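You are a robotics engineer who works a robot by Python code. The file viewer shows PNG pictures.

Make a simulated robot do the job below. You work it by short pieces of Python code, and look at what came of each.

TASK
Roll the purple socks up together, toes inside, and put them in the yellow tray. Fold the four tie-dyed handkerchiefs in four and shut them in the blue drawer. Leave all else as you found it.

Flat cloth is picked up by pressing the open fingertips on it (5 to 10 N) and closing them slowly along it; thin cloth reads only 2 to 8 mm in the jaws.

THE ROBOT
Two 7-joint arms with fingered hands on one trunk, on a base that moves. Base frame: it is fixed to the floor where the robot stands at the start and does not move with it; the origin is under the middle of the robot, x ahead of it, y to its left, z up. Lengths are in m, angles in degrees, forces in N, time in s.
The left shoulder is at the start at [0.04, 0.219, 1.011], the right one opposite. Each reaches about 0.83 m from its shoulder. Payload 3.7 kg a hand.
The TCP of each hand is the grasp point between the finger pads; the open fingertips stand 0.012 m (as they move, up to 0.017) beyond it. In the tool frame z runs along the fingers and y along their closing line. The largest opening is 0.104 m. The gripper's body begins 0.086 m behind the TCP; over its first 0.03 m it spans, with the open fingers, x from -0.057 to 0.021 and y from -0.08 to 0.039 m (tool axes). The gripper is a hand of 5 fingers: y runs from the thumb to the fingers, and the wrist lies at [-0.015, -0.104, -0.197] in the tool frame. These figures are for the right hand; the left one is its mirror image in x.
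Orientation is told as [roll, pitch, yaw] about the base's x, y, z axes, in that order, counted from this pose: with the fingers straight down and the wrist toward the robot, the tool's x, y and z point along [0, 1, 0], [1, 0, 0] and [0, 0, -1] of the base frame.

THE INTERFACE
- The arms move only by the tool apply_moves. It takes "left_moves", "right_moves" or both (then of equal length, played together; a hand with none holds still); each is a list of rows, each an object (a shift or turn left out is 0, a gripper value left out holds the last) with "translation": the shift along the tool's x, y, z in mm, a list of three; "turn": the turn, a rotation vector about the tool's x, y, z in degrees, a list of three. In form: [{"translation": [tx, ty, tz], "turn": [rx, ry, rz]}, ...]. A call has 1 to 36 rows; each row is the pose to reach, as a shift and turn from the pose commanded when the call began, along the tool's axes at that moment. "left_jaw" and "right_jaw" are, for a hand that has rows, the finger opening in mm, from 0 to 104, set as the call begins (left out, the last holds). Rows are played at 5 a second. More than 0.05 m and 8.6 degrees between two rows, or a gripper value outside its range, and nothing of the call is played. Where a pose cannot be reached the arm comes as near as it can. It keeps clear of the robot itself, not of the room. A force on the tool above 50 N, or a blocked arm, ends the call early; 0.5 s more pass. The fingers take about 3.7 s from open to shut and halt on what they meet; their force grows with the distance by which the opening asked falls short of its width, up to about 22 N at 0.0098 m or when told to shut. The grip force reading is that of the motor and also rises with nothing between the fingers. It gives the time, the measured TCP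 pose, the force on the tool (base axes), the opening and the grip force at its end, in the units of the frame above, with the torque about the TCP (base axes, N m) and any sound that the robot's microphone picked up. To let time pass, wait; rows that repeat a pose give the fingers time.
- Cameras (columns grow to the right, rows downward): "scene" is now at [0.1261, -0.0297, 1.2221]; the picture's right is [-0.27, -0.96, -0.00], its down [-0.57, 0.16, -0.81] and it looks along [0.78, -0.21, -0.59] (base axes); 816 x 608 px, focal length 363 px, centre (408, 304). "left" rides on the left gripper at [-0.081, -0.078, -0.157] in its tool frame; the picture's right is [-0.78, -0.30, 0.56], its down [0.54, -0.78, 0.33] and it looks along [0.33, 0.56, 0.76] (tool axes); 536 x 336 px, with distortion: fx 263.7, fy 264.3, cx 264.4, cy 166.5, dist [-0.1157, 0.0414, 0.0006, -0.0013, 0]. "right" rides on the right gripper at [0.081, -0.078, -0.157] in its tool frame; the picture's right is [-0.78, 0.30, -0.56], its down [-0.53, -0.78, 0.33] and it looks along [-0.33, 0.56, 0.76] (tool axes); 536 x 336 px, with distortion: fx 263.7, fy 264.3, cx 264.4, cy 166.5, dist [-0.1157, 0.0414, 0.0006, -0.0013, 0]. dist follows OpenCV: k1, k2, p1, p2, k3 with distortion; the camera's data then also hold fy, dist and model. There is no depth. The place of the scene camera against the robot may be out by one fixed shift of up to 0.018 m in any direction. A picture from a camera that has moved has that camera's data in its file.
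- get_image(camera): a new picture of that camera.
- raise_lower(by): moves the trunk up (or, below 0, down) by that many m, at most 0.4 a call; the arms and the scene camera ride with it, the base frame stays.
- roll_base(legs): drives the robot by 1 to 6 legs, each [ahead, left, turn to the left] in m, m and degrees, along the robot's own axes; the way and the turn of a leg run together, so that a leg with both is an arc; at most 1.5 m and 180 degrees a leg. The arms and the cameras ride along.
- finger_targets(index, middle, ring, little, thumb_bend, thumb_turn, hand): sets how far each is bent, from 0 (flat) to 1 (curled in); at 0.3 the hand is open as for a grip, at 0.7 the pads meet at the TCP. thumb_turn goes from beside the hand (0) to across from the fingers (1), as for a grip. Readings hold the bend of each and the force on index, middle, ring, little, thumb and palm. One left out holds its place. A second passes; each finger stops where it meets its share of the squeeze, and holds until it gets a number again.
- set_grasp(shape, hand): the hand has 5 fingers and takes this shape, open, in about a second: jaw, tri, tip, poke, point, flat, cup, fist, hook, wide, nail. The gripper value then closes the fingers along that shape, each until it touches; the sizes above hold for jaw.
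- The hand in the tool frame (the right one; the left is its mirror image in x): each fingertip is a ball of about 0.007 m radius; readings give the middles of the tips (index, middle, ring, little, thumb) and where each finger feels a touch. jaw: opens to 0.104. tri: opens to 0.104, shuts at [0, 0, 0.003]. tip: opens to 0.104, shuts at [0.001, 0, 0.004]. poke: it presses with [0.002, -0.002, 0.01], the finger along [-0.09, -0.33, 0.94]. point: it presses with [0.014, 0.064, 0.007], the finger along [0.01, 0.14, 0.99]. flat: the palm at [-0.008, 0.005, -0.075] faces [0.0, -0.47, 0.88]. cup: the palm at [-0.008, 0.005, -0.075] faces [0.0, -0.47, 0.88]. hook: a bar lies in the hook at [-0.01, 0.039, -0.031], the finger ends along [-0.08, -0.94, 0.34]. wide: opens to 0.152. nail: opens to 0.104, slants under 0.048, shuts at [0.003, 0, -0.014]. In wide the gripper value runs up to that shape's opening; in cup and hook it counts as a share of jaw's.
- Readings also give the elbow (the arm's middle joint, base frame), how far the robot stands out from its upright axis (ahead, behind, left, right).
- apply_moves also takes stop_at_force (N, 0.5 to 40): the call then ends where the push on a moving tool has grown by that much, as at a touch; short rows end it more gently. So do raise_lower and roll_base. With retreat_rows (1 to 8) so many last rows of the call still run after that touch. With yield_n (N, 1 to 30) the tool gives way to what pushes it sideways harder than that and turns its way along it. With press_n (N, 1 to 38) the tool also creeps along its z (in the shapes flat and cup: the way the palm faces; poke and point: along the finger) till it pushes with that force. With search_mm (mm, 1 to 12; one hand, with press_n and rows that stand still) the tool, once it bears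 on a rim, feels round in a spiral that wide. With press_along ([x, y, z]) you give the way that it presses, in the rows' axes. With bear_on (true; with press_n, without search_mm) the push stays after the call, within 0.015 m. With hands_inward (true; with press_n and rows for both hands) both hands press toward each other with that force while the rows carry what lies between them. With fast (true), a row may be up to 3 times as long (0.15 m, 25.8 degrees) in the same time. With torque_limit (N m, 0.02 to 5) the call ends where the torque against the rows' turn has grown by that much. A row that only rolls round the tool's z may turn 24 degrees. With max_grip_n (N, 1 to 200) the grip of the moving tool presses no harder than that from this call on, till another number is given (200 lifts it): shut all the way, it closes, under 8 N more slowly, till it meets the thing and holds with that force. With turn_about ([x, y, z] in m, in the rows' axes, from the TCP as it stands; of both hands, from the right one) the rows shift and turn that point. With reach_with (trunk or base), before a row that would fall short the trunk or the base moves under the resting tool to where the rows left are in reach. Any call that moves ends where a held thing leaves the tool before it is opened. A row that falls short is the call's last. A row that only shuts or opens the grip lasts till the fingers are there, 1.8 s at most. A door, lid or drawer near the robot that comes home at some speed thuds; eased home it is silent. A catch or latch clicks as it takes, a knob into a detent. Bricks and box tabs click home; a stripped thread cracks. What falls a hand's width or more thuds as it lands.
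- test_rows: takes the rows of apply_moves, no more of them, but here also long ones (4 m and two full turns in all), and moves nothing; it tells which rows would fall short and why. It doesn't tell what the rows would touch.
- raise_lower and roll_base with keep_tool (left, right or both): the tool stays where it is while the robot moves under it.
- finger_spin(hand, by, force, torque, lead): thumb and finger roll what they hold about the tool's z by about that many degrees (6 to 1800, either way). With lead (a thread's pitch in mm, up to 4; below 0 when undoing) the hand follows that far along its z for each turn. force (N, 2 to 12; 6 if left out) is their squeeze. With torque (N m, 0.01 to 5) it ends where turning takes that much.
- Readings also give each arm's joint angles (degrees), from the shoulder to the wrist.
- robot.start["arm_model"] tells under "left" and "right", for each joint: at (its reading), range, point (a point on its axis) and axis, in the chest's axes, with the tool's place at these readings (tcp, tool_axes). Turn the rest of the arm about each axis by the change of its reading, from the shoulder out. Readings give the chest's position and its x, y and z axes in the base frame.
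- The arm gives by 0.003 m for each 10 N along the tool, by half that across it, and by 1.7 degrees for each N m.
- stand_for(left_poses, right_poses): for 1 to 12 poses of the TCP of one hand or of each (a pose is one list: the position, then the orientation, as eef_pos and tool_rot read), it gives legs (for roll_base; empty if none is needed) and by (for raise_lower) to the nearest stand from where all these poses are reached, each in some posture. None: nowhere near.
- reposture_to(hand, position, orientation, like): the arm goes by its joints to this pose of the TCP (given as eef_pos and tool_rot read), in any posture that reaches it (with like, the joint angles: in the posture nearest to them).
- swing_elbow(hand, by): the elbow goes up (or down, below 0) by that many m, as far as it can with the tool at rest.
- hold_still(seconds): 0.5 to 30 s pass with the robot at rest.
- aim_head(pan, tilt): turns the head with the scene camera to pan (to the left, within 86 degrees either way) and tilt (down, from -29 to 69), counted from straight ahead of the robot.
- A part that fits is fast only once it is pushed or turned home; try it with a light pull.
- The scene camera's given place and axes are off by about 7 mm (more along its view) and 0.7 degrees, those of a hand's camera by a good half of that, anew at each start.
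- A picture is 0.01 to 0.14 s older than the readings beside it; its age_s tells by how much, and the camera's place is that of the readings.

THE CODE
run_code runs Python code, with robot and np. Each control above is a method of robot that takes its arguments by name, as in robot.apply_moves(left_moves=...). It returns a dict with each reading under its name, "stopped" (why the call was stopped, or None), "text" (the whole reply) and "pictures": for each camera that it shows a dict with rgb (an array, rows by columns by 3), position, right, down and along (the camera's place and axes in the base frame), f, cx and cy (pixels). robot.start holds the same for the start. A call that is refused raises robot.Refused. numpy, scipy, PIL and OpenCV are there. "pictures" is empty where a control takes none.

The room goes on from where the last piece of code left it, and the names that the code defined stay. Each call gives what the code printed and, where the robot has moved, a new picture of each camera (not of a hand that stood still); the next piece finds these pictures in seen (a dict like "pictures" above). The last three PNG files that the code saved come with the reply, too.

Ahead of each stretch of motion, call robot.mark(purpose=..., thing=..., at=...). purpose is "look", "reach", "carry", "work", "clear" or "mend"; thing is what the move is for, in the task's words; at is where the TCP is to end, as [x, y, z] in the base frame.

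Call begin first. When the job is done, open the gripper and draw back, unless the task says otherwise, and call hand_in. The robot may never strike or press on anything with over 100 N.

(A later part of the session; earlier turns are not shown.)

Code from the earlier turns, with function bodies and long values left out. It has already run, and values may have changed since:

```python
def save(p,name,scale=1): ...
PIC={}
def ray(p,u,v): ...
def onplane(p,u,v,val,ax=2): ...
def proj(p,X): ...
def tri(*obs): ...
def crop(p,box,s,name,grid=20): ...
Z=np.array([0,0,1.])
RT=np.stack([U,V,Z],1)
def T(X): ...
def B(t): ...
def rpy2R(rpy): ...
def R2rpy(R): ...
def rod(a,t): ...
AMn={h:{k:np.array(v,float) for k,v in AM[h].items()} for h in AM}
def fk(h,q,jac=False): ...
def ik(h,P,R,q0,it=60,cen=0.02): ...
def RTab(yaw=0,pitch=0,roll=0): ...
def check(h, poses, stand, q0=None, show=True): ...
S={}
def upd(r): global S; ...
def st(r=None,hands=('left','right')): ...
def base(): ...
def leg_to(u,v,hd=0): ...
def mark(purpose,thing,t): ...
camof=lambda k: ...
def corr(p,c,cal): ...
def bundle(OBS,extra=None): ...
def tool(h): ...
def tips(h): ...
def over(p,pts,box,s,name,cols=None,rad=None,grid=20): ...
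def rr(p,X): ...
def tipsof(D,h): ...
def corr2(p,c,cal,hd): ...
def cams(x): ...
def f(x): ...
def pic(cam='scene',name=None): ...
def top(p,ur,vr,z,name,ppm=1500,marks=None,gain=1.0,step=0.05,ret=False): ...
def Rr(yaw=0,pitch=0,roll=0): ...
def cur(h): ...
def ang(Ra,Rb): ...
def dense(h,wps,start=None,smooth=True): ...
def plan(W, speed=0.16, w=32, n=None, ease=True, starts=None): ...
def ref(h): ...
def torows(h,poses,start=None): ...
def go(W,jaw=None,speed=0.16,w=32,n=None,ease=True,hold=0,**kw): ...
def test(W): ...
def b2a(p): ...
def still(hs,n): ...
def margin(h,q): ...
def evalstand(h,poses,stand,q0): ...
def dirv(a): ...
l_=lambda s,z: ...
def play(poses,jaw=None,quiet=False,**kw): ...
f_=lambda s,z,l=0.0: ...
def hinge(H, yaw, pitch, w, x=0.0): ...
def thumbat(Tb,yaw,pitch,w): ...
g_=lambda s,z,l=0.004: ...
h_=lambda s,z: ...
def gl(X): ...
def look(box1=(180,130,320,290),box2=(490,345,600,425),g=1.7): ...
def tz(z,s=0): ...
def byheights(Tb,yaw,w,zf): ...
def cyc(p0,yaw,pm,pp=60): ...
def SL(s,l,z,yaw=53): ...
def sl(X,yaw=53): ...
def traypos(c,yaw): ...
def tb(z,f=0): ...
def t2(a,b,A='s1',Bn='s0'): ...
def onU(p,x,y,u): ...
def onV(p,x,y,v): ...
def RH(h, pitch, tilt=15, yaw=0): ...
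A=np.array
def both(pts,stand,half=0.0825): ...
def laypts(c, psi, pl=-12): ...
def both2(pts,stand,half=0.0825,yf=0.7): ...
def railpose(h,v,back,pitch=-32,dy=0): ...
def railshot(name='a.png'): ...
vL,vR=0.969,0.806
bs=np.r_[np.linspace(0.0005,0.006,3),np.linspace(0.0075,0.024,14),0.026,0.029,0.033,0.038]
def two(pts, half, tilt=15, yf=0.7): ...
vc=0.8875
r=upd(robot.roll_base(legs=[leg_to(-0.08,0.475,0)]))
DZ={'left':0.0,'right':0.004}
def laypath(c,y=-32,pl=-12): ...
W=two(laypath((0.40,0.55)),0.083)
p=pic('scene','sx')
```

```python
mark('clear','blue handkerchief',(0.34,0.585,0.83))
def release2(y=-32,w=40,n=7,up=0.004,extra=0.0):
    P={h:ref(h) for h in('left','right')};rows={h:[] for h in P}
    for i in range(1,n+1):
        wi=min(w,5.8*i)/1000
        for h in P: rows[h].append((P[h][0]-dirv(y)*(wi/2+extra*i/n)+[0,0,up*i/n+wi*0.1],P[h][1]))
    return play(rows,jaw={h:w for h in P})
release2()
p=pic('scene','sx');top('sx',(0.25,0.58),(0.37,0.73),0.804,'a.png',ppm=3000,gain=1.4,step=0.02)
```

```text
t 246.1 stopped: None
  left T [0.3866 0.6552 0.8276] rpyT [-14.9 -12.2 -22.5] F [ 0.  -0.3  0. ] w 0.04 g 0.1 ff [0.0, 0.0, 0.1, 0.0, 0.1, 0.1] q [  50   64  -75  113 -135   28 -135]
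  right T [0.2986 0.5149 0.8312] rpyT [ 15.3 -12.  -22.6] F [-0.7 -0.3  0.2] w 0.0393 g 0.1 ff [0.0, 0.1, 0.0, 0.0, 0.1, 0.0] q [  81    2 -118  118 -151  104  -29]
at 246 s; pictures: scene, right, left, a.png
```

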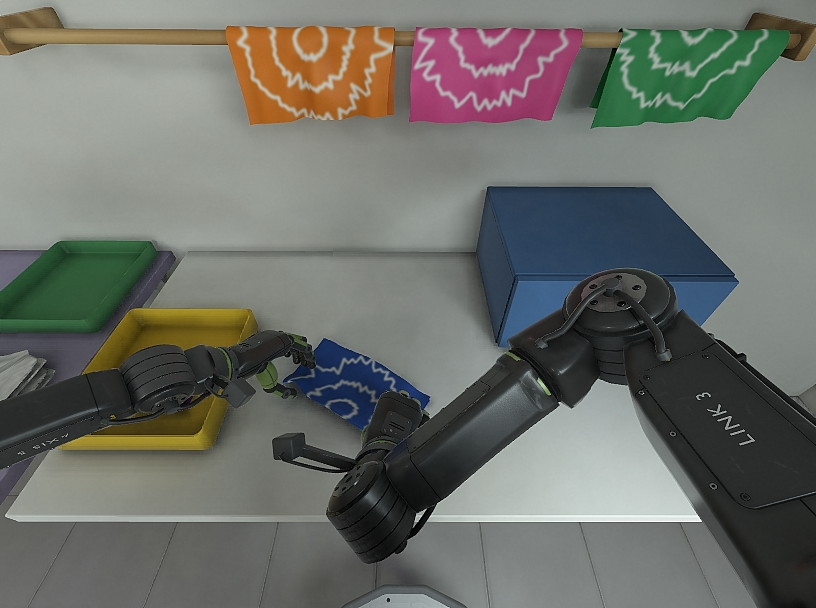

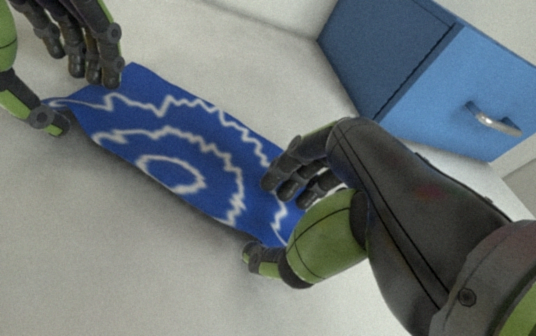

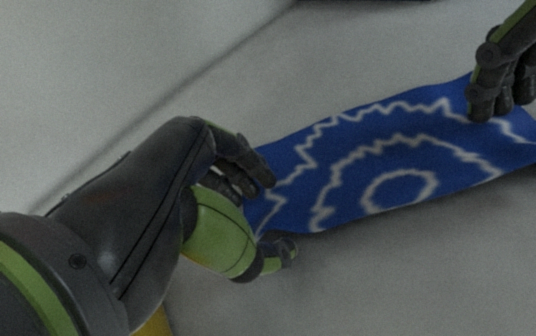

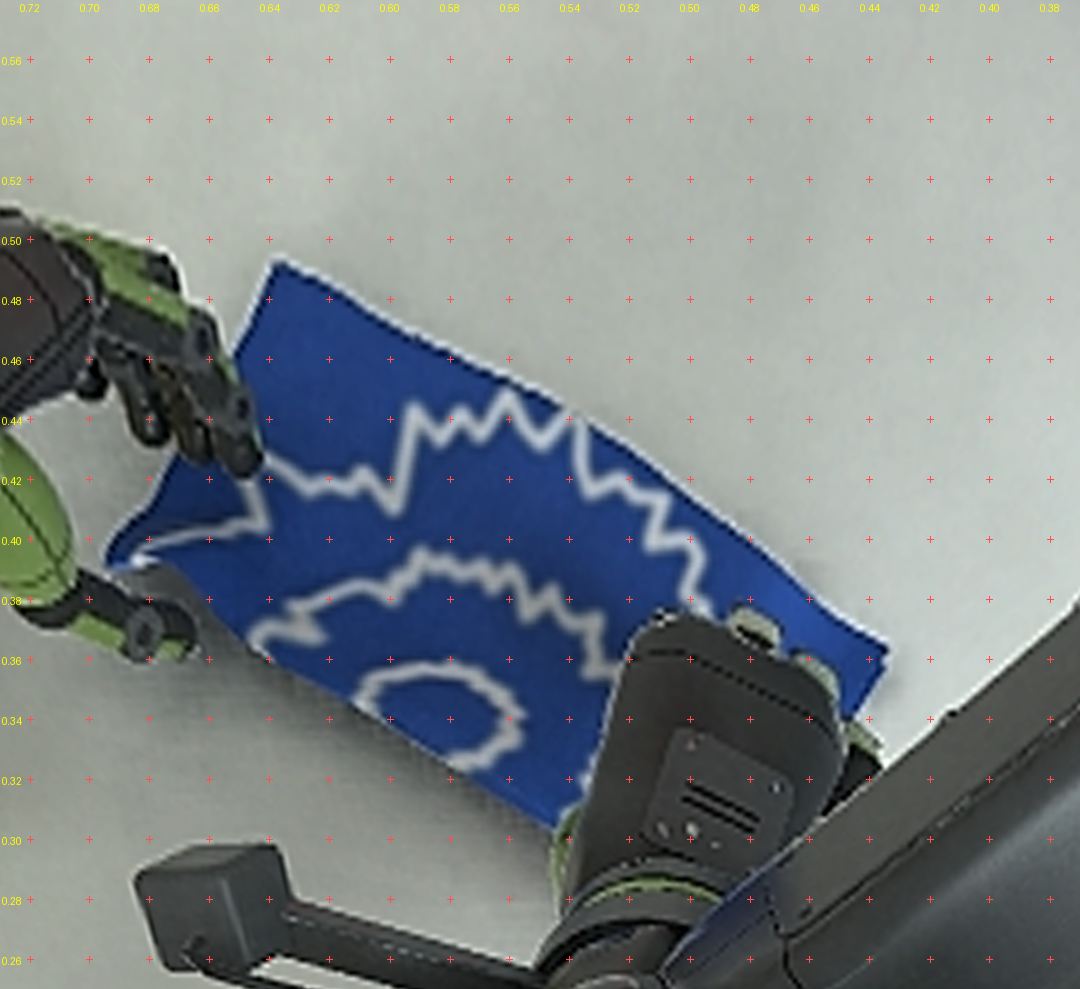

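```python
qR=A(S['right_joint angles'])
for pm in(-25,-35,-45):
  for yaw in(0,-15):
    print(pm,yaw,evalstand('right',[(A([u,0.135,z]),Rr(yaw,pm)) for u,z in[(0.40,0.95),(0.436,0.895),(0.36,0.895),(0.29,0.895),(0.22,0.895),(0.19,0.895)]],(-0.081,0.477,1.16,0),qR))
mark('reach','blue drawer',(0.405,0.135,0.945))
pl,Rl=ref('left');pr,Rq=ref('right')
W={'left':[(pl+[-0.008,0.005,0.04],Rl),((0.37,0.72,0.96),RH('left',-15,12,-14)),((0.38,0.78,1.06),RH('left',-20,10,-8)),((0.39,0.80,1.10),RH('left',-22,10,-6))],
   'right':[(pr+[-0.008,0.005,0.04],Rq),((0.32,0.40,0.97),RH('right',-16,8,-15)),((0.37,0.22,0.99),Rr(-4,-28)),((0.402,0.135,0.947),Rr(0,-35))]}
test(W)
```

```text
-25 0 [3, 4, 4, 3, -28, -50]
-25 -15 [-8, -22, -17, -27, -55, -63]
-35 0 [3, 3, 3, 5, -15, -31]
-35 -15 [-22, -29, -22, -20, -38, -43]
-45 0 [-65, -100, -79, -51, -30, -35]
-45 -15 [-71, -77, -95, -121, -138, -157]
right hand would fall short: row 3, 4 (row 3: joint 4 at its end (1 is at the shoulder); short by 0.129 m and 11.0 degrees; another posture of the arm reaches the last pose; with reach_with the robot looks for a place from which the rows are in reach)
left fingertips at the last pose, as now bent (base frame): [[0.675, 0.582, 1.109], [0.683, 0.596, 1.106], [0.691, 0.612, 1.106], [0.698, 0.628, 1.117], [0.632, 0.611, 1.088]]
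right fingertips at the last pose, as now bent (base frame): [[0.448, -0.026, 0.959], [0.441, -0.042, 0.959], [0.433, -0.057, 0.962], [0.423, -0.068, 0.973], [0.403, -0.015, 0.928]]
at 246 s; pictures: scene
```

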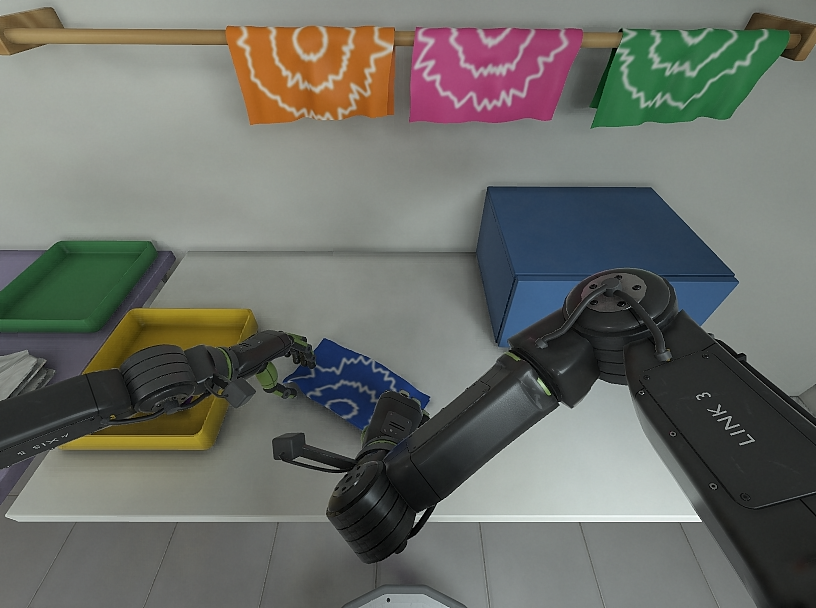

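```python
rng=np.random.default_rng(0);m=AMn['right']
def multi(h,poses,stand,N=14,q0=None):
    m=AMn[h];outs=[]
    Rc=RT@rod(Z,np.radians(stand[3]));c=B(stand[:3])
    for k in range(N):
        q=rng.uniform(m['range'][:,0]+20,m['range'][:,1]-20) if (k or q0 is None) else q0
        q=ik(h,Rc.T@(B(poses[0][0])-c),Rc.T@RT@poses[0][1],q,it=80)[0]
        out=check(h,[(t,RT@R) for t,R in poses],stand,q,show=False)
        mg=[(-round(ep*1000+er) if (ep>0.002 or er>1) else int(margin(h,qq))) for qq,ep,er in out]
        el=[np.round(T(Rc@fk(h,o[0])[2][3]+c),2).tolist() for o in(out[0],out[-1])]
        outs.append((min(mg),mg,np.round(out[0][0]).astype(int).tolist(),np.round(out[-1][0]).astype(int).tolist(),el))
    outs.sort(key=lambda x:-x[0]);keep=[]
    for o in outs:
        if o[0]>-15 and all(np.abs(A(o[2])-A(k[2])).max()>30 for k in keep): keep.append(o)
    return keep
stand=(-0.081,0.477,1.16,0)
for pm,yaw in((-30,0),(-60,0),(-22,10),(-30,20)):
    print(pm,yaw)
    for o in multi('right',[(A([u,0.135,z]),Rr(yaw,pm)) for u,z in[(0.40,0.95),(0.436,0.895),(0.36,0.895),(0.29,0.895),(0.22,0.895)]],stand,q0=qR): print('  ',o)
```

```text
-30 0
-60 0
   (14, [21, 35, 24, 17, 14], [24, 82, -65, 122, -62, -57, 130], [-12, 89, -69, 130, -89, -88, 139], [[-0.01, -0.05, 1.11], [-0.04, -0.06, 1.13]])
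   (14, [21, 35, 24, 17, 14], [-9, 75, -27, 122, 117, 49, -55], [-17, 88, -64, 130, 91, 88, -41], [[-0.04, -0.05, 1.07], [-0.04, -0.06, 1.13]])
   (6, [21, 35, 24, 17, 6], [-13, 15, 20, 122, 50, -19, -28], [-59, 23, 20, 130, 30, 22, 0], [[-0.09, 0.17, 0.86], [-0.28, 0.13, 1.0]])
   (-8, [3, -8, -6, -4, 3], [-17, 26, 15, 122, -161, 11, -169], [-58, 19, 22, 130, -161, -20, -169], [[-0.11, 0.12, 0.88], [-0.28, 0.15, 0.99]])
-22 10
   (-10, [20, 13, -6, 3, -10], [66, 88, -80, 122, -143, 31, -126], [98, 124, -130, 141, -153, 18, -141], [[-0.01, -0.06, 1.15], [-0.2, -0.01, 1.12]])
   (-10, [14, 16, 18, 7, -10], [18, 11, 29, 122, -145, 91, 157], [-21, 6, 51, 141, -118, 80, 149], [[0.07, 0.19, 0.87], [-0.14, 0.21, 0.86]])
   (-10, [21, 11, 18, 7, -10], [-28, 101, 7, 122, 22, -25, 77], [32, 113, -85, 141, -53, -29, 132], [[0.01, -0.05, 1.21], [-0.1, -0.04, 1.25]])
   (-10, [21, 32, 18, 7, -10], [6, 38, 15, 122, 46, -71, 1], [-31, 15, 46, 141, 63, -68, -25], [[0.0, 0.06, 0.92], [-0.18, 0.16, 0.89]])
   (-10, [21, 32, 18, 7, -10], [55, 88, -68, 122, 37, -31, 54], [42, 113, -93, 141, -48, -26, 126], [[-0.01, -0.06, 1.15], [-0.11, -0.04, 1.24]])
-30 20
   (7, [26, 36, 23, 14, 7], [62, 91, -81, 118, 31, -10, 54], [29, 113, -88, 136, -87, -33, 157], [[-0.03, -0.06, 1.16], [-0.09, -0.04, 1.25]])
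   (7, [26, 13, 23, 14, 7], [-26, 114, -11, 118, 119, 21, -19], [2, 115, -69, 136, 95, 45, -22], [[0.03, -0.03, 1.27], [-0.04, -0.04, 1.28]])
   (7, [22, 30, 23, 14, 7], [12, 17, 32, 118, -126, 81, 149], [-28, 9, 51, 136, -101, 71, 136], [[0.04, 0.16, 0.87], [-0.18, 0.19, 0.88]])
   (7, [26, 36, 23, 14, 7], [3, 32, 23, 118, 61, -66, -20], [-31, 12, 50, 136, 80, -67, -43], [[-0.01, 0.08, 0.9], [-0.19, 0.18, 0.89]])
   (6, [26, 6, 23, 14, 7], [-11, 95, -11, 118, 0, -8, 87], [21, 113, -82, 136, -87, -37, 157], [[-0.02, -0.06, 1.18], [-0.08, -0.04, 1.26]])
   (3, [9, 7, 4, 3, 7], [119, 2, 138, 118, 130, 88, 30], [141, 51, 133, 136, 101, 72, -17], [[0.24, 0.23, 1.3], [0.09, 0.0, 1.3]])
at 246 s; pictures: none, as the robot has not moved
```

```python
for pm in(-22,-30):
  for tl in(15,30,45):
   for yaw in(0,10):
    ps=[(A([0.32,0.40,0.97]),RH('right',-12,15,-10)),(A([0.40,0.25,1.02]),RH('right',-15,tl,0))]+[(A([u,0.135,z]),RH('right',pm,tl,yaw)) for u,z in[(0.41,0.95),(0.436,0.895),(0.36,0.895),(0.29,0.895),(0.22,0.895),(0.20,0.95)]]
    out=check('right',[(t,RT@R) for t,R in ps],stand,qR,show=False)
    print(pm,tl,yaw,evalstand('right',ps,stand,qR),np.round(out[3][0]).astype(int),np.round(out[6][0]).astype(int))
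q=pic('right','rx');crop(q,(440,80,536,160),12,'a.png')
```

```text
-22 15 0 [-5, 15, 25, 18, -4, 9, 4, -18] [  39   79  -58  109 -146   20 -117] [  97  126 -129  139 -143   13 -138]
-22 15 10 [-5, 15, 9, 9, 27, 17, 10, 3] [  73   80  -96  103  -99    8 -163] [  72  117 -112  134 -134   -4 -144]
-22 30 0 [-5, 20, 3, -7, 31, 18, 15, 8] [  16   75  -33  102  -90   14 -169] [  19  112  -79  129 -103  -34 -156]
-22 30 10 [-5, 20, -30, -30, 29, 28, 21, 14] [  23   75  -38  103  -92   17 -169] [   7  113  -67  123 -120  -38 -140]
-22 45 0 [-5, 26, -24, -56, -28, -68, -63, -54] [  -5   51    8   98  -97   39 -169] [ -63   54   40  133  -93   20 -169]
-22 45 10 [-5, 26, -58, -39, -47, -87, -91, -63] [   1   57    1  100  -92   40 -169] [ -18   28   45  128  -89   84 -169]
-30 15 0 [-5, 15, 22, 20, 21, 12, -13, -43] [   0   65  -12  110 -144   22 -138] [ -63   40   38  139 -126   18 -169]
-30 15 10 [-5, 15, 29, 32, 20, -9, -39, -53] [  39   80  -63  103 -132    1 -138] [ -63   49   37  137 -124   16 -169]
-30 30 0 [-5, 20, 33, 38, 17, 12, 10, 9] [  50   81  -79  100 -123  -10 -133] [  27  109  -90  127 -106  -41 -161]
-30 30 10 [-5, 20, -27, 16, 16, 29, 23, 16] [  83   78 -115   91 -148  -24 -106] [  25  108  -85  121 -125  -41 -144]
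-30 45 0 [-5, 26, -35, -46, 11, 34, 28, 20] [  -8   75  -13  104  -86    3 -169] [  -5  106  -65  116 -117  -58 -140]
-30 45 10 [-5, 26, -60, -46, -40, -6, -42, -83] [   5   74  -22  105  -86   10 -169] [ -63   77   17  100 -161  -50 -105]
at 246 s; pictures: a.png
```

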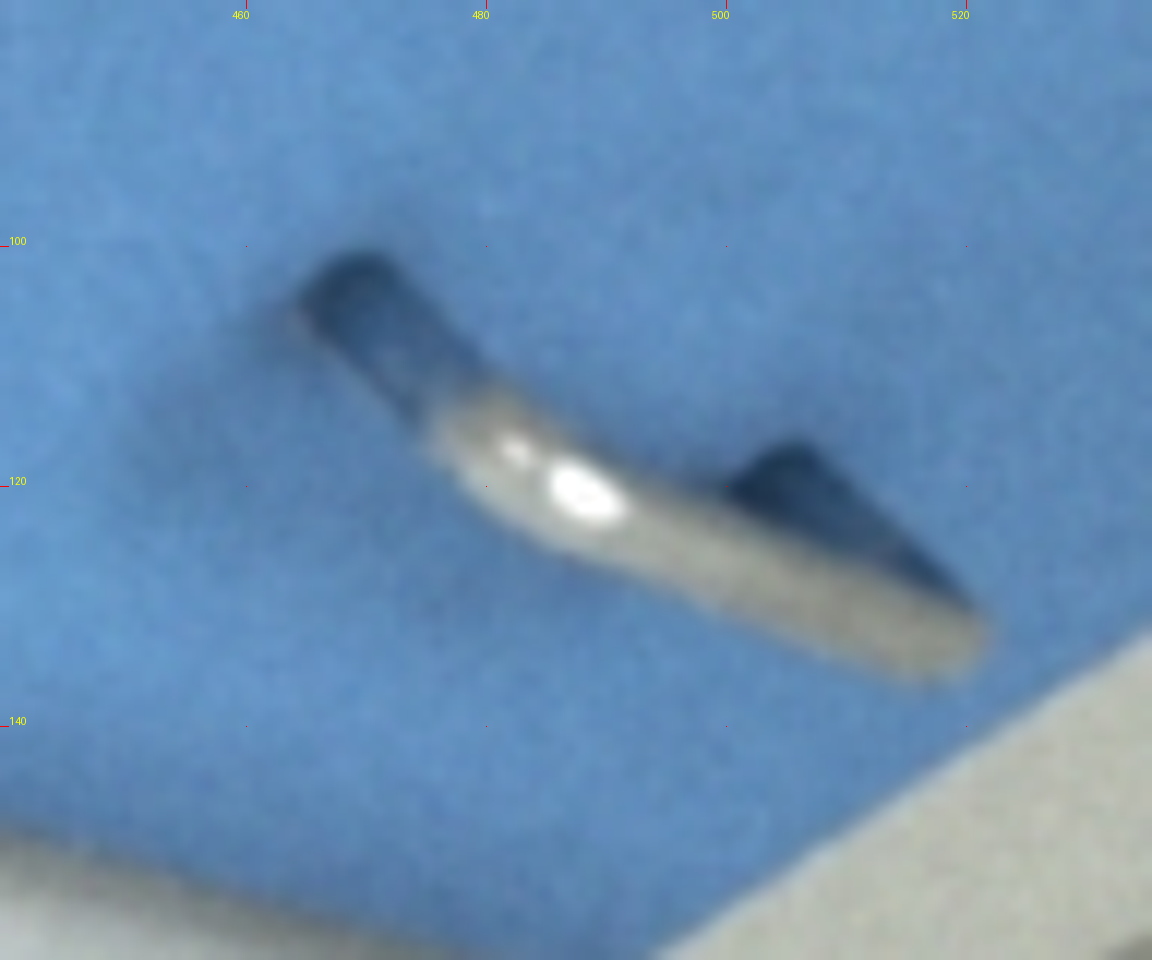

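```python
print([np.round(T(onplane(PIC['rx'],*b,0.8985)),3) for b in[(469,105),(506,120),(486,121),(497,125),(514,131)]])
RHD=RH('right',-28,28,0)
pl,Rl=ref('left');pr,Rq=ref('right')
W={'left':[(pl+[-0.008,0.005,0.04],Rl),((0.37,0.72,0.96),RH('left',-15,12,-14)),((0.38,0.78,1.06),RH('left',-20,10,-8)),((0.39,0.80,1.10),RH('left',-22,10,-6))],
   'right':[(pr+[-0.004,0.0,0.04],Rq),((0.36,0.41,0.96),RH('right',-8,18,-10)),((0.405,0.25,1.01),RH('right',-15,26,0)),((0.408,0.125,0.955),RHD)]}
r=robot.test_rows(right_moves=torows('right',[(A(p_,float),R_) for p_,R_ in W['right']+[((0.436,0.14,0.895),RHD),((0.33,0.14,0.895),RHD),((0.22,0.14,0.895),RHD)]]));print(r['text'])
if r['text'].startswith('every'):
    go(W,jaw={'right':28},speed=0.18)
    print(T(S['right_elbow']))
    p=pic('scene','sx');top('sx',(0.25,0.58),(0.37,0.73),0.804,'a.png',ppm=3000,gain=1.4,step=0.02)
    q=pic('right','rx');crop(q,(150,130,350,336),6,'b.png')
```

```text
[array([0.468, 0.181, 0.898]), array([0.472, 0.063, 0.898]), array([0.435, 0.173, 0.898]), array([0.436, 0.139, 0.898]), array([0.439, 0.082, 0.898])]
right hand would fall short: row 4, 5 (row 4: joint 3, 7 at its end (1 is at the shoulder); short by 0.01 m and 1.0 degrees; another posture of the arm reaches the last pose; with reach_with the robot looks for a place from which the rows are in reach)
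right fingertips at the last pose, as now bent (base frame): [[0.281, 0.046, 0.906], [0.279, 0.031, 0.899], [0.274, 0.015, 0.895], [0.268, -0.002, 0.9], [0.234, 0.058, 0.879]]
at 246 s; pictures: scene
```

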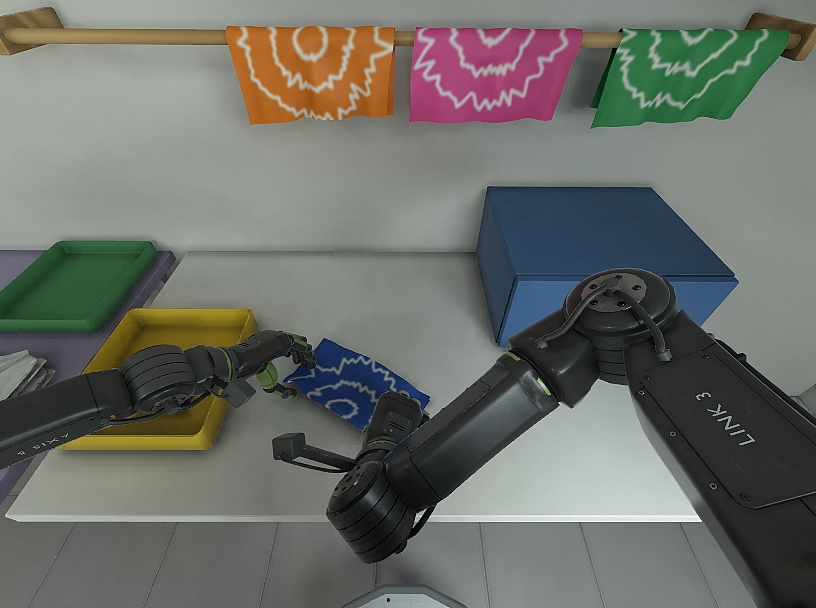

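```python
def tr(h,ps):
    t=robot.test_rows(**{h+'_moves':torows(h,[(A(p_,float),R_) for p_,R_ in ps])})['text'].split('\n')[0];return t[:150]
for pm,tl,yw in[(-22,15,0),(-22,20,0),(-25,20,0),(-28,20,0),(-22,12,5),(-30,24,0),(-32,28,0),(-36,28,0),(-25,15,5),(-20,20,0)]:
    R_=RH('right',pm,tl,yw)
    ps=[(pr+[-0.004,0.0,0.04],Rq),((0.38,0.41,0.96),RH('right',-10,15,-10)),((0.42,0.25,1.02),RH('right',pm+4,tl,0)),((0.408,0.125,0.955),R_),((0.436,0.14,0.895),R_),((0.33,0.14,0.895),R_),((0.26,0.14,0.895),R_),((0.21,0.14,0.895),R_)]
    print(pm,tl,yw,tr('right',ps))
```

```text
-22 15 0 right hand would fall short: row 6 (row 6: joint 5 at its end (1 is at the shoulder); short by 0.065 m and 0.0 degrees; another posture of the arm rea
-22 20 0 right hand would fall short: row 6, 8 (row 6: joint 5 at its end (1 is at the shoulder); short by 0.065 m and 0.0 degrees; another posture of the arm 
-25 20 0 right hand would fall short: row 8 (row 8: joint 1, 7 at its end (1 is at the shoulder); short by 0.034 m and 0.0 degrees; another posture of the arm 
-28 20 0 right hand would fall short: row 5, 8 (row 5: joint 5 at its end (1 is at the shoulder); short by 0.057 m and 0.0 degrees; another posture of the arm 
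-22 12 5 every row is in reach
-30 24 0 right hand would fall short: row 5, 6 (row 5: joint 3, 5 at its end (1 is at the shoulder); short by 0.065 m and 0.0 degrees; another posture of the a
-32 28 0 right hand would fall short: row 4, 7, 8 (row 4: joint 5 at its end (1 is at the shoulder); short by 0.056 m and 1.0 degrees; another posture of the a
-36 28 0 right hand would fall short: row 7, 8 (row 7: joint 1, 5 at its end (1 is at the shoulder); short by 0.012 m and 0.0 degrees; another posture of the a
-25 15 5 right hand would fall short: row 8 (row 8: joint 1, 7 at its end (1 is at the shoulder); short by 0.039 m and 0.0 degrees; another posture of the arm 
-20 20 0 every row is in reach
at 246 s; pictures: scene
```

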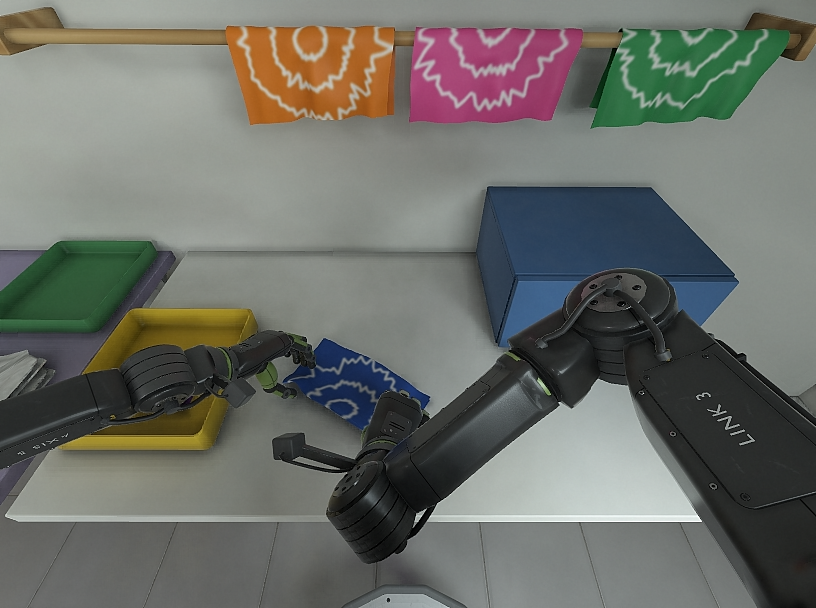

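```python
mark('reach','blue drawer',(0.415,0.125,0.955))
RHD=RH('right',-20,20,0)
W={'left':[(pl+[-0.008,0.005,0.04],Rl),((0.37,0.72,0.96),RH('left',-15,12,-14)),((0.38,0.78,1.06),RH('left',-20,10,-8)),((0.39,0.80,1.10),RH('left',-22,10,-6))],
   'right':[(pr+[-0.004,0.0,0.04],Rq),((0.37,0.41,0.96),RH('right',-10,15,-10)),((0.405,0.25,1.0),RH('right',-16,20,0)),((0.416,0.125,0.948),RHD)]}
go(W,jaw={'right':26},speed=0.18)
print(T(S['right_elbow']))
p=pic('scene','sx');top('sx',(0.25,0.58),(0.37,0.73),0.804,'a.png',ppm=3000,gain=1.4,step=0.02)
q=pic('right','rx');crop(q,(150,130,350,336),6,'b.png')
print(proj(q,B(A([[0.436,0.17,0.8985],[0.436,0.14,0.8985],[0.436,0.08,0.8985],[0.47,0.177,0.8985]]))))
```

```text
t 250.7 stopped: None
  left T [0.3889 0.7974 1.1013] rpyT [ -9.8 -21.9  -6. ] F [0. 0. 0.] w 0.04 g 0.0 ff [0.1, 0.0, 0.0, 0.1, 0.0, 0.0] q [  70   89  -53  124 -105   49 -142]
  right T [0.4155 0.1239 0.9471] rpyT [ 20.4 -20.    0. ] F [-0.7  0.4  0.6] w 0.0258 g 0.0 ff [0.1, 0.0, 0.2, 0.0, 0.1, 0.1] q [ 108   88 -124  112 -114   16 -137]
[-0.0099 -0.0567  1.1588]
[[205.0213 214.2071]
 [236.2579 226.855 ]
 [297.7059 251.0045]
 [211.1938 187.2587]]
at 251 s; pictures: scene, right, left, a.png, b.png
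```

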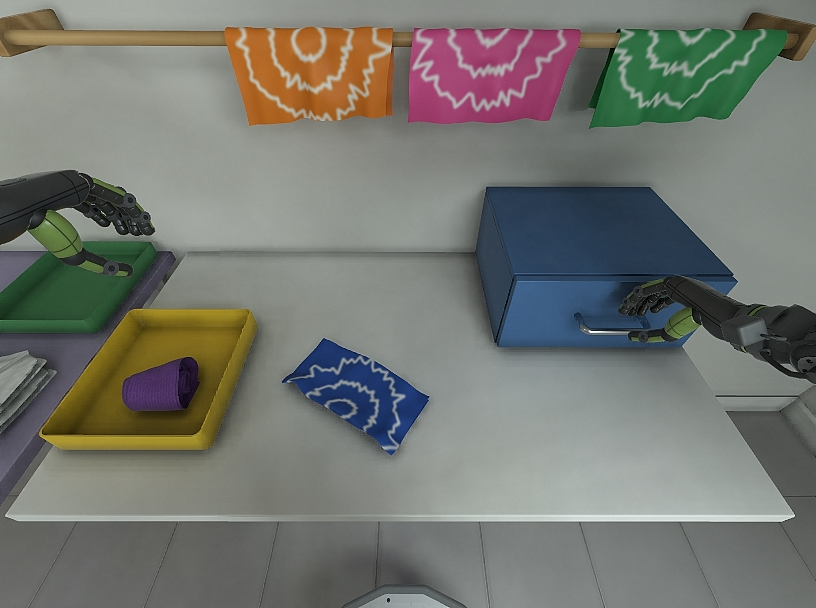

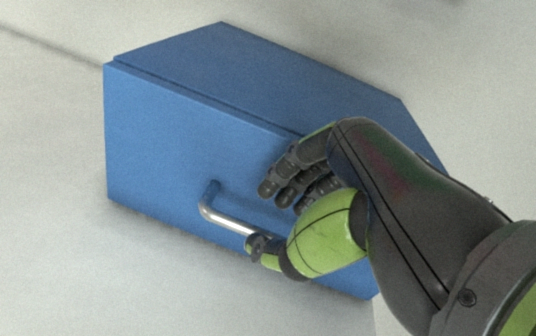

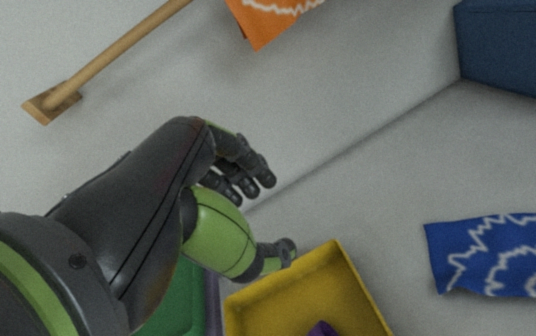

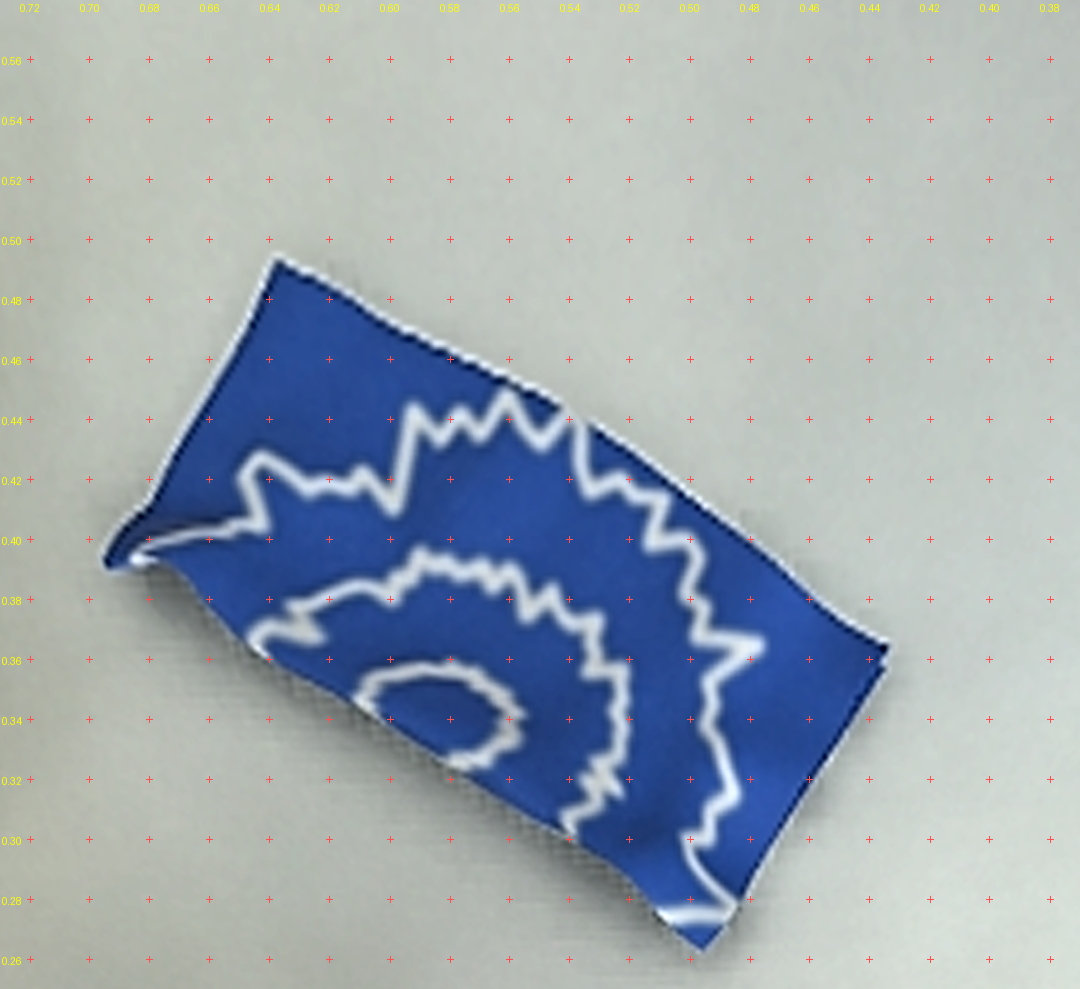

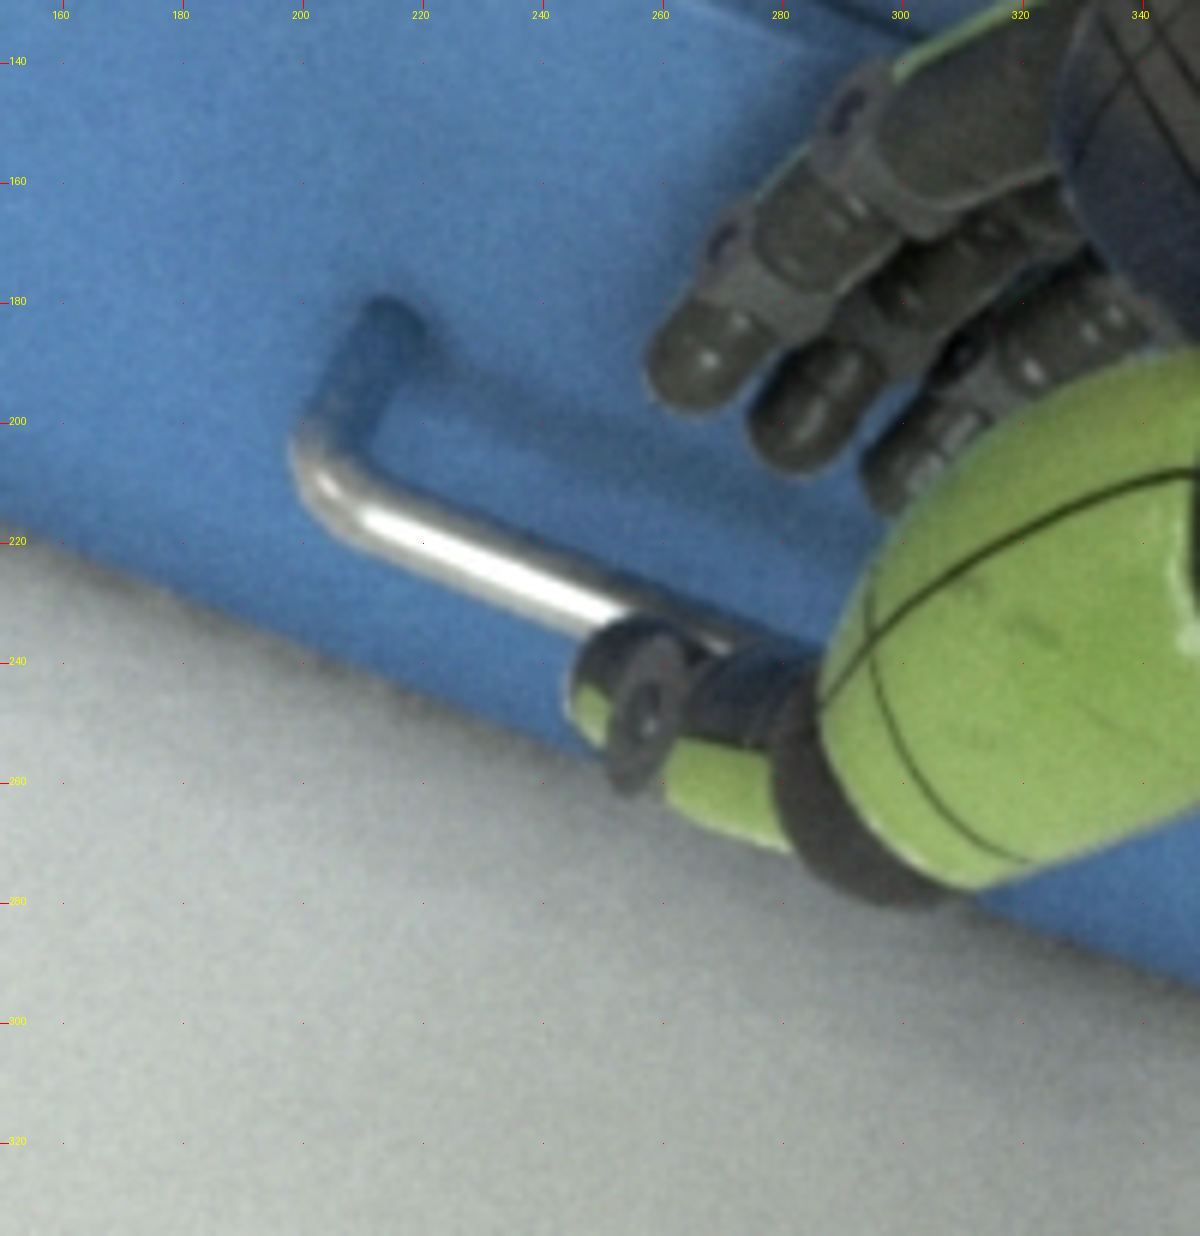

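```python
PIC['cab0']=PIC['sx']
mark('reach','blue drawer',(0.438,0.138,0.893))
go({'right':[((0.431,0.134,0.915),RHD),((0.438,0.138,0.893),RHD)]},speed=0.05,stop_at_force=8)
play(still(['right'],4),jaw={'right':0},max_grip_n=200)
print(S['right_fingertips'],T(tips('right')))
mark('work','blue drawer',(0.39,0.138,0.893))
p0=ref('right')[0]
r=play({'right':[(p0+[-x,0,0],RHD) for x in(0.003,0.008,0.014,0.021,0.028,0.036,0.044)]},stop_at_force=25)
```

```text
>> ["stopped in row 7 (right hand): the force on the tool changed by as much as was asked; the commanded pose now lies on the row's line, as far along as the tool got"]
t 253.3 stopped: stopped in row 7 (right hand): the force on the tool changed by as much as was asked; the commanded pose now lies on the row's line, as far along as the tool got
  right T [0.4305 0.133  0.9114] rpyT [ 20.3 -20.4  -0.2] F [-6.1  0.3  0.7] w 0.0248 g 0.1 ff [0.1, 5.5, 0.1, 0.0, 0.0, 0.1] q [  94   82 -117  108 -140   10 -111]
t 255.3 stopped: None
  right T [0.432  0.1355 0.914 ] rpyT [ 20.3 -20.3   0.2] F [-2.2 -1.1  7.3] w 0.0018 g 5.5 ff [0.0, 3.1, 1.2, 0.5, 8.5, 0.1] q [  96   82 -118  108 -138   11 -113]
[[0.0055, 0.0059, 0.0033], [-0.0117, 0.0111, 0.0051], [-0.027, 0.0105, -0.0004], [-0.0419, 0.0067, -0.0116], [0.0011, -0.0054, 0.0021]] [[0.4379 0.1418 0.9149]
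 [0.4455 0.1263 0.9096]
 [0.4451 0.11   0.9092]
 [0.4397 0.0922 0.9129]
 [0.4275 0.1372 0.9106]]
t 257.7 stopped: None
  right T [0.3915 0.1352 0.9141] rpyT [ 19.6 -20.3   0.7] F [4.9 0.4 5.6] w 0.003 g 5.0 ff [0.1, 4.0, 1.4, 2.2, 0.1, 0.0] q [  95   89 -118  116 -140   12 -115]
at 258 s; pictures: scene, right
```

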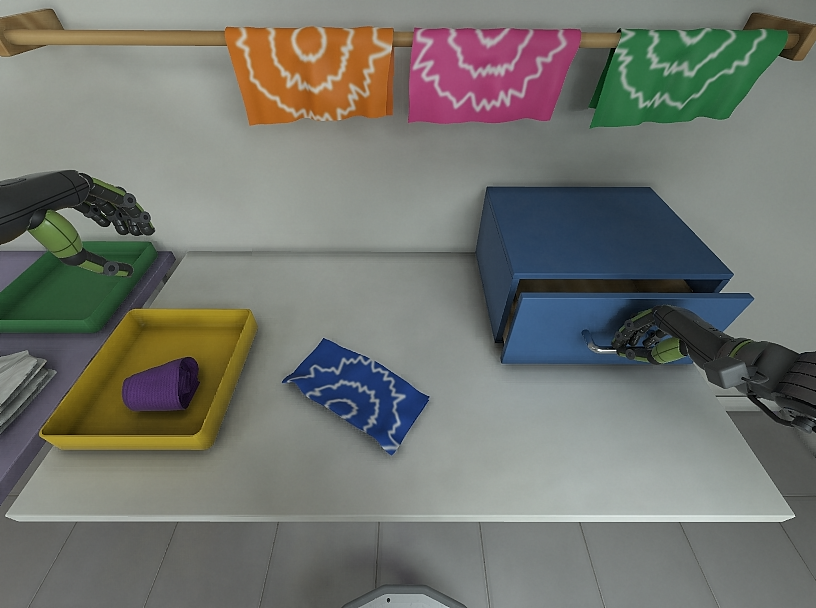

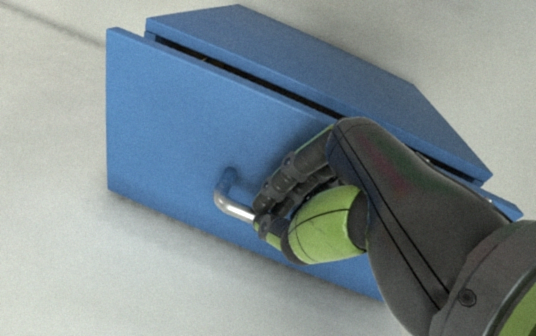

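```python
mark('work','blue drawer',(0.21,0.135,0.912))
p0,R0=ref('right');print(p0)
print(tr('right',[(p0+[-x,0,0],R0) for x in(0.04,0.08,0.12,0.15,0.18)]))
go({'right':[(p0+[-0.10,0,0],R0)]},speed=0.07)
print(T(tips('right')))
```

```text
[0.3915 0.1352 0.9141]
right hand would fall short: row 4, 5 (row 4: joint 4 at its end (1 is at the shoulder); short by 0.006 m and 0.0 degrees; the last pose is in reach w
  >> ['stopped in row 4 (right hand): the held thing left the tool; the commanded pose is now the measured one']
t 258.6 stopped: stopped in row 4 (right hand): the held thing left the tool; the commanded pose is now the measured one
  right T [0.3589 0.1389 0.9222] rpyT [ 13.7 -13.5   0.7] F [-0.8  0.  -0.2] w 0.0022 g 0.0 ff [0.0, 0.1, 0.0, 0.1, 0.0, 0.1] q [  98   92 -114  123 -129   29 -126]
[[0.3652 0.145  0.9274]
 [0.3677 0.1314 0.9182]
 [0.3758 0.115  0.9146]
 [0.3696 0.0956 0.9135]
 [0.3565 0.1402 0.9183]]
at 259 s; pictures: scene, right
```

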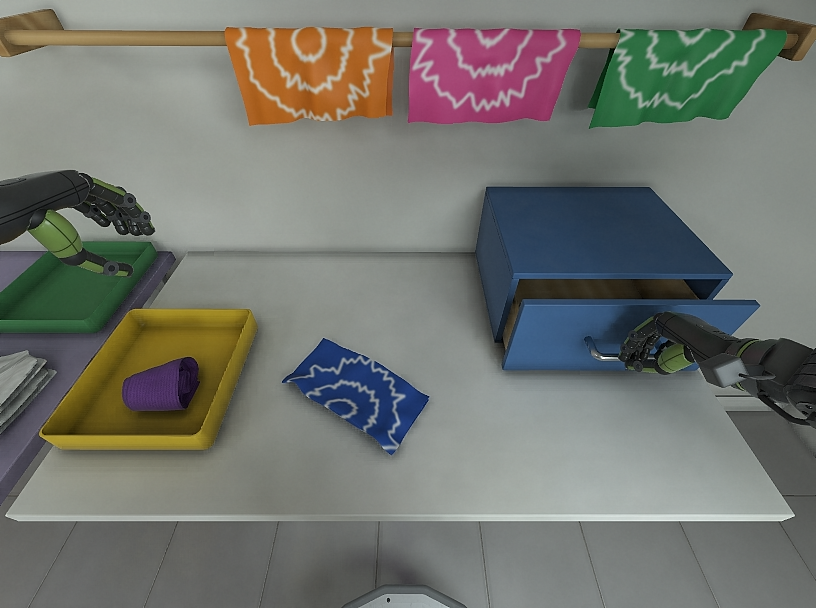

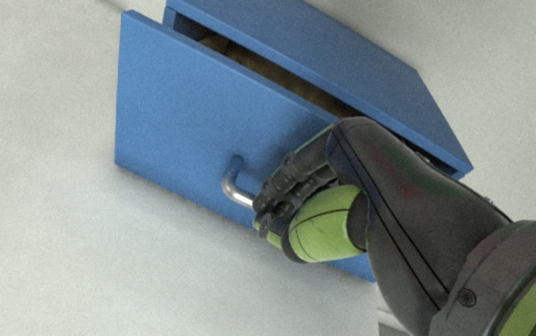

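```python
p=pic('scene','sx');q=pic('right','rx')
for a,b in[((524,300),(124,12)),((505,370),(115,163)),((588,340),(237,161)),((513,275),(168,0))]:
    X,e=tri((p,*a),(q,*b));print(T(X),e)
print([np.round(T(onplane(p,*b,0.975)),3) for b in[(524,300),(523,305),(758,301),(513,275),(731,275)]])
qR=A(S['right_joint angles'])
for v in(0.05,0.12):
  for pm,tl in((0,15),(0,25),(-8,15),(8,20)):
    ps=[(A([0.37,v,0.99]),RH('right',pm,tl))]+[(A([u,v,0.957]),RH('right',pm,tl)) for u in(0.42,0.36,0.30,0.25)]
    out=check('right',[(t,RT@R) for t,R in ps],stand,qR,show=False)
    print(v,pm,tl,evalstand('right',ps,stand,qR),np.round(out[1][0]).astype(int),np.round(out[-1][0]).astype(int),tr('right',ps)[:90])
crop(p,(480,255,780,385),6,'a.png')
```

```text
[0.4243 0.2966 0.9787] [0.0003, 0.0003]
[0.4159 0.2941 0.8116] [0.0025, 0.0025]
[0.4146 0.1749 0.9007] [0.0028, 0.0028]
[0.4896 0.298  0.9739] [0.0017, 0.0017]
[array([0.428, 0.295, 0.975]), array([0.418, 0.299, 0.975]), array([ 0.428, -0.061,  0.975]), array([0.486, 0.3  , 0.975]), array([ 0.488, -0.057,  0.975])]
0.05 0 15 [-35, -43, -40, -79, -72] [ 133   94 -144  105  -76   19 -169] [ 146  131 -128  123  -86   61 -169] every row is in reach
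0.05 0 25 [-49, -88, -56, -59, -64] [ 167  128 -144  107  -88   58 -169] [ 167  144 -124  117  -86   87 -169] every row is in reach
0.05 -8 15 [-49, -47, -49, -96, -93] [ 129   95 -144  108  -82    8 -169] [ 131  128 -130  129  -91   37 -169] every row is in reach
0.05 8 20 [-37, -49, -42, -44, -44] [ 136   93 -144  102  -68   28 -169] [ 167  144 -125  118  -91   90 -169] every row is in reach
0.12 0 15 [-12, -12, -24, -38, -46] [  -4   75    0  104  -83   28 -169] [ -35   45   45  132  -92   55 -169] every row is in reach
0.12 0 25 [-32, -23, -32, -42, -50] [  -1   64    5  102  -82   39 -169] [  -7   24   49  124  -92   91 -169] every row is in reach
0.12 -8 15 [-20, 3, 25, 24, 18] [ 112   87 -136  102 -161  -14  -86] [  27  116  -77  125 -119  -36 -134] every row is in reach
0.12 8 20 [-14, -15, -13, -20, -24] [   6   63    3   98  -84   50 -169] [ -12   31   48  124  -93   87 -169] every row is in reach
at 259 s; pictures: scene, a.png
```

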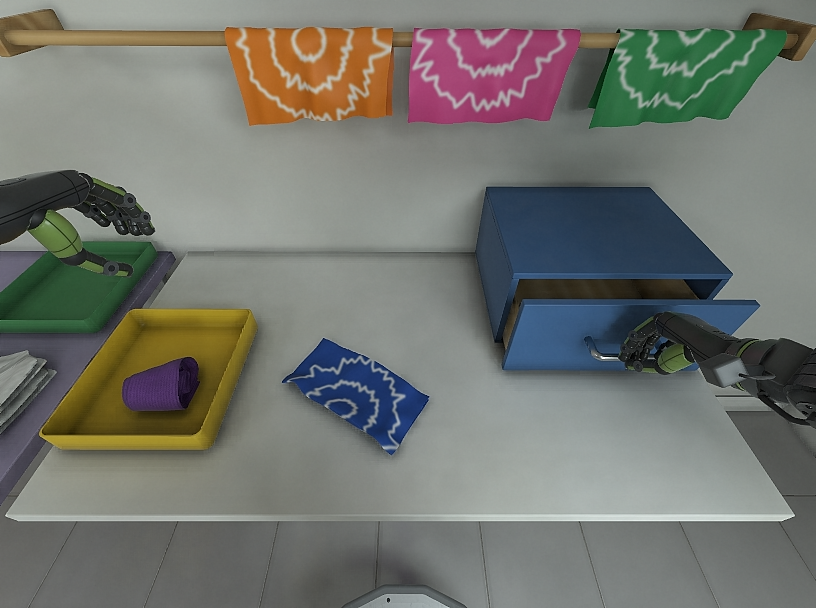

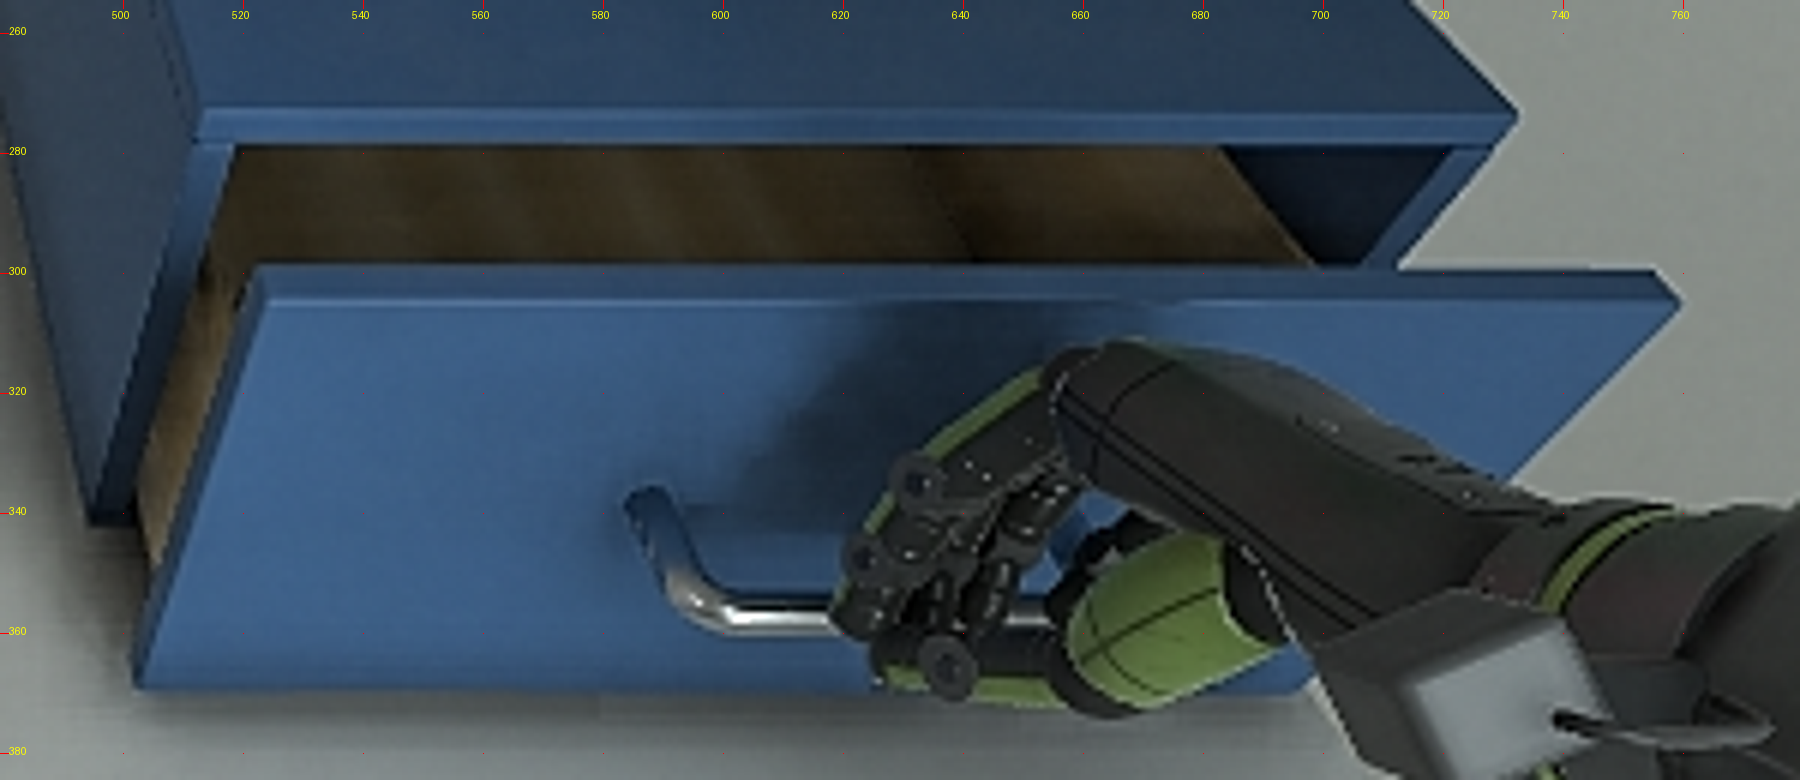

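```python
mark('mend','blue drawer',(0.420,0.105,0.962))
RP=RH('right',3,14)
W={'right':[((0.348,0.13,0.965),RH('right',-8,14)),((0.372,0.115,1.008),RH('right',-1,14)),((0.412,0.105,1.006),RP),((0.420,0.105,0.985),RP)]}
print(tr('right',W['right']+[((u,0.105,0.962),RP) for u in(0.42,0.36,0.30,0.25,0.22)]))
go(W,jaw={'right':40},speed=0.10)
print(T(tips('right')),T(S['right_elbow']))
q=pic('right','rx');crop(q,(150,100,400,336),5,'a.png')
print(proj(q,B(A([[0.414,0.16,0.976],[0.428,0.16,0.976],[0.414,0.12,0.976],[0.428,0.12,0.976],[0.487,0.16,0.976]]))))
```

```text
every row is in reach
t 261.1 stopped: None
  right T [0.4376 0.1199 0.972 ] rpyT [14.2  2.6 -0.7] F [-6.1  0.6  6.2] w 0.0381 g 0.1 ff [0.1, 7.5, 0.0, 0.0, 0.0, 0.1] q [ 103   73 -105   97  -90   50 -150]
[[0.4635 0.1251 0.9801]
 [0.4624 0.1119 0.9703]
 [0.4656 0.0934 0.9646]
 [0.4663 0.0757 0.9673]
 [0.4112 0.1238 0.9609]] [ 0.0648 -0.0388  1.1799]
[[202.5559 223.3162]
 [211.1202 204.3585]
 [258.2848 246.9364]
 [264.6215 227.722 ]
 [241.4825 137.9602]]
at 261 s; pictures: scene, right, a.png
```

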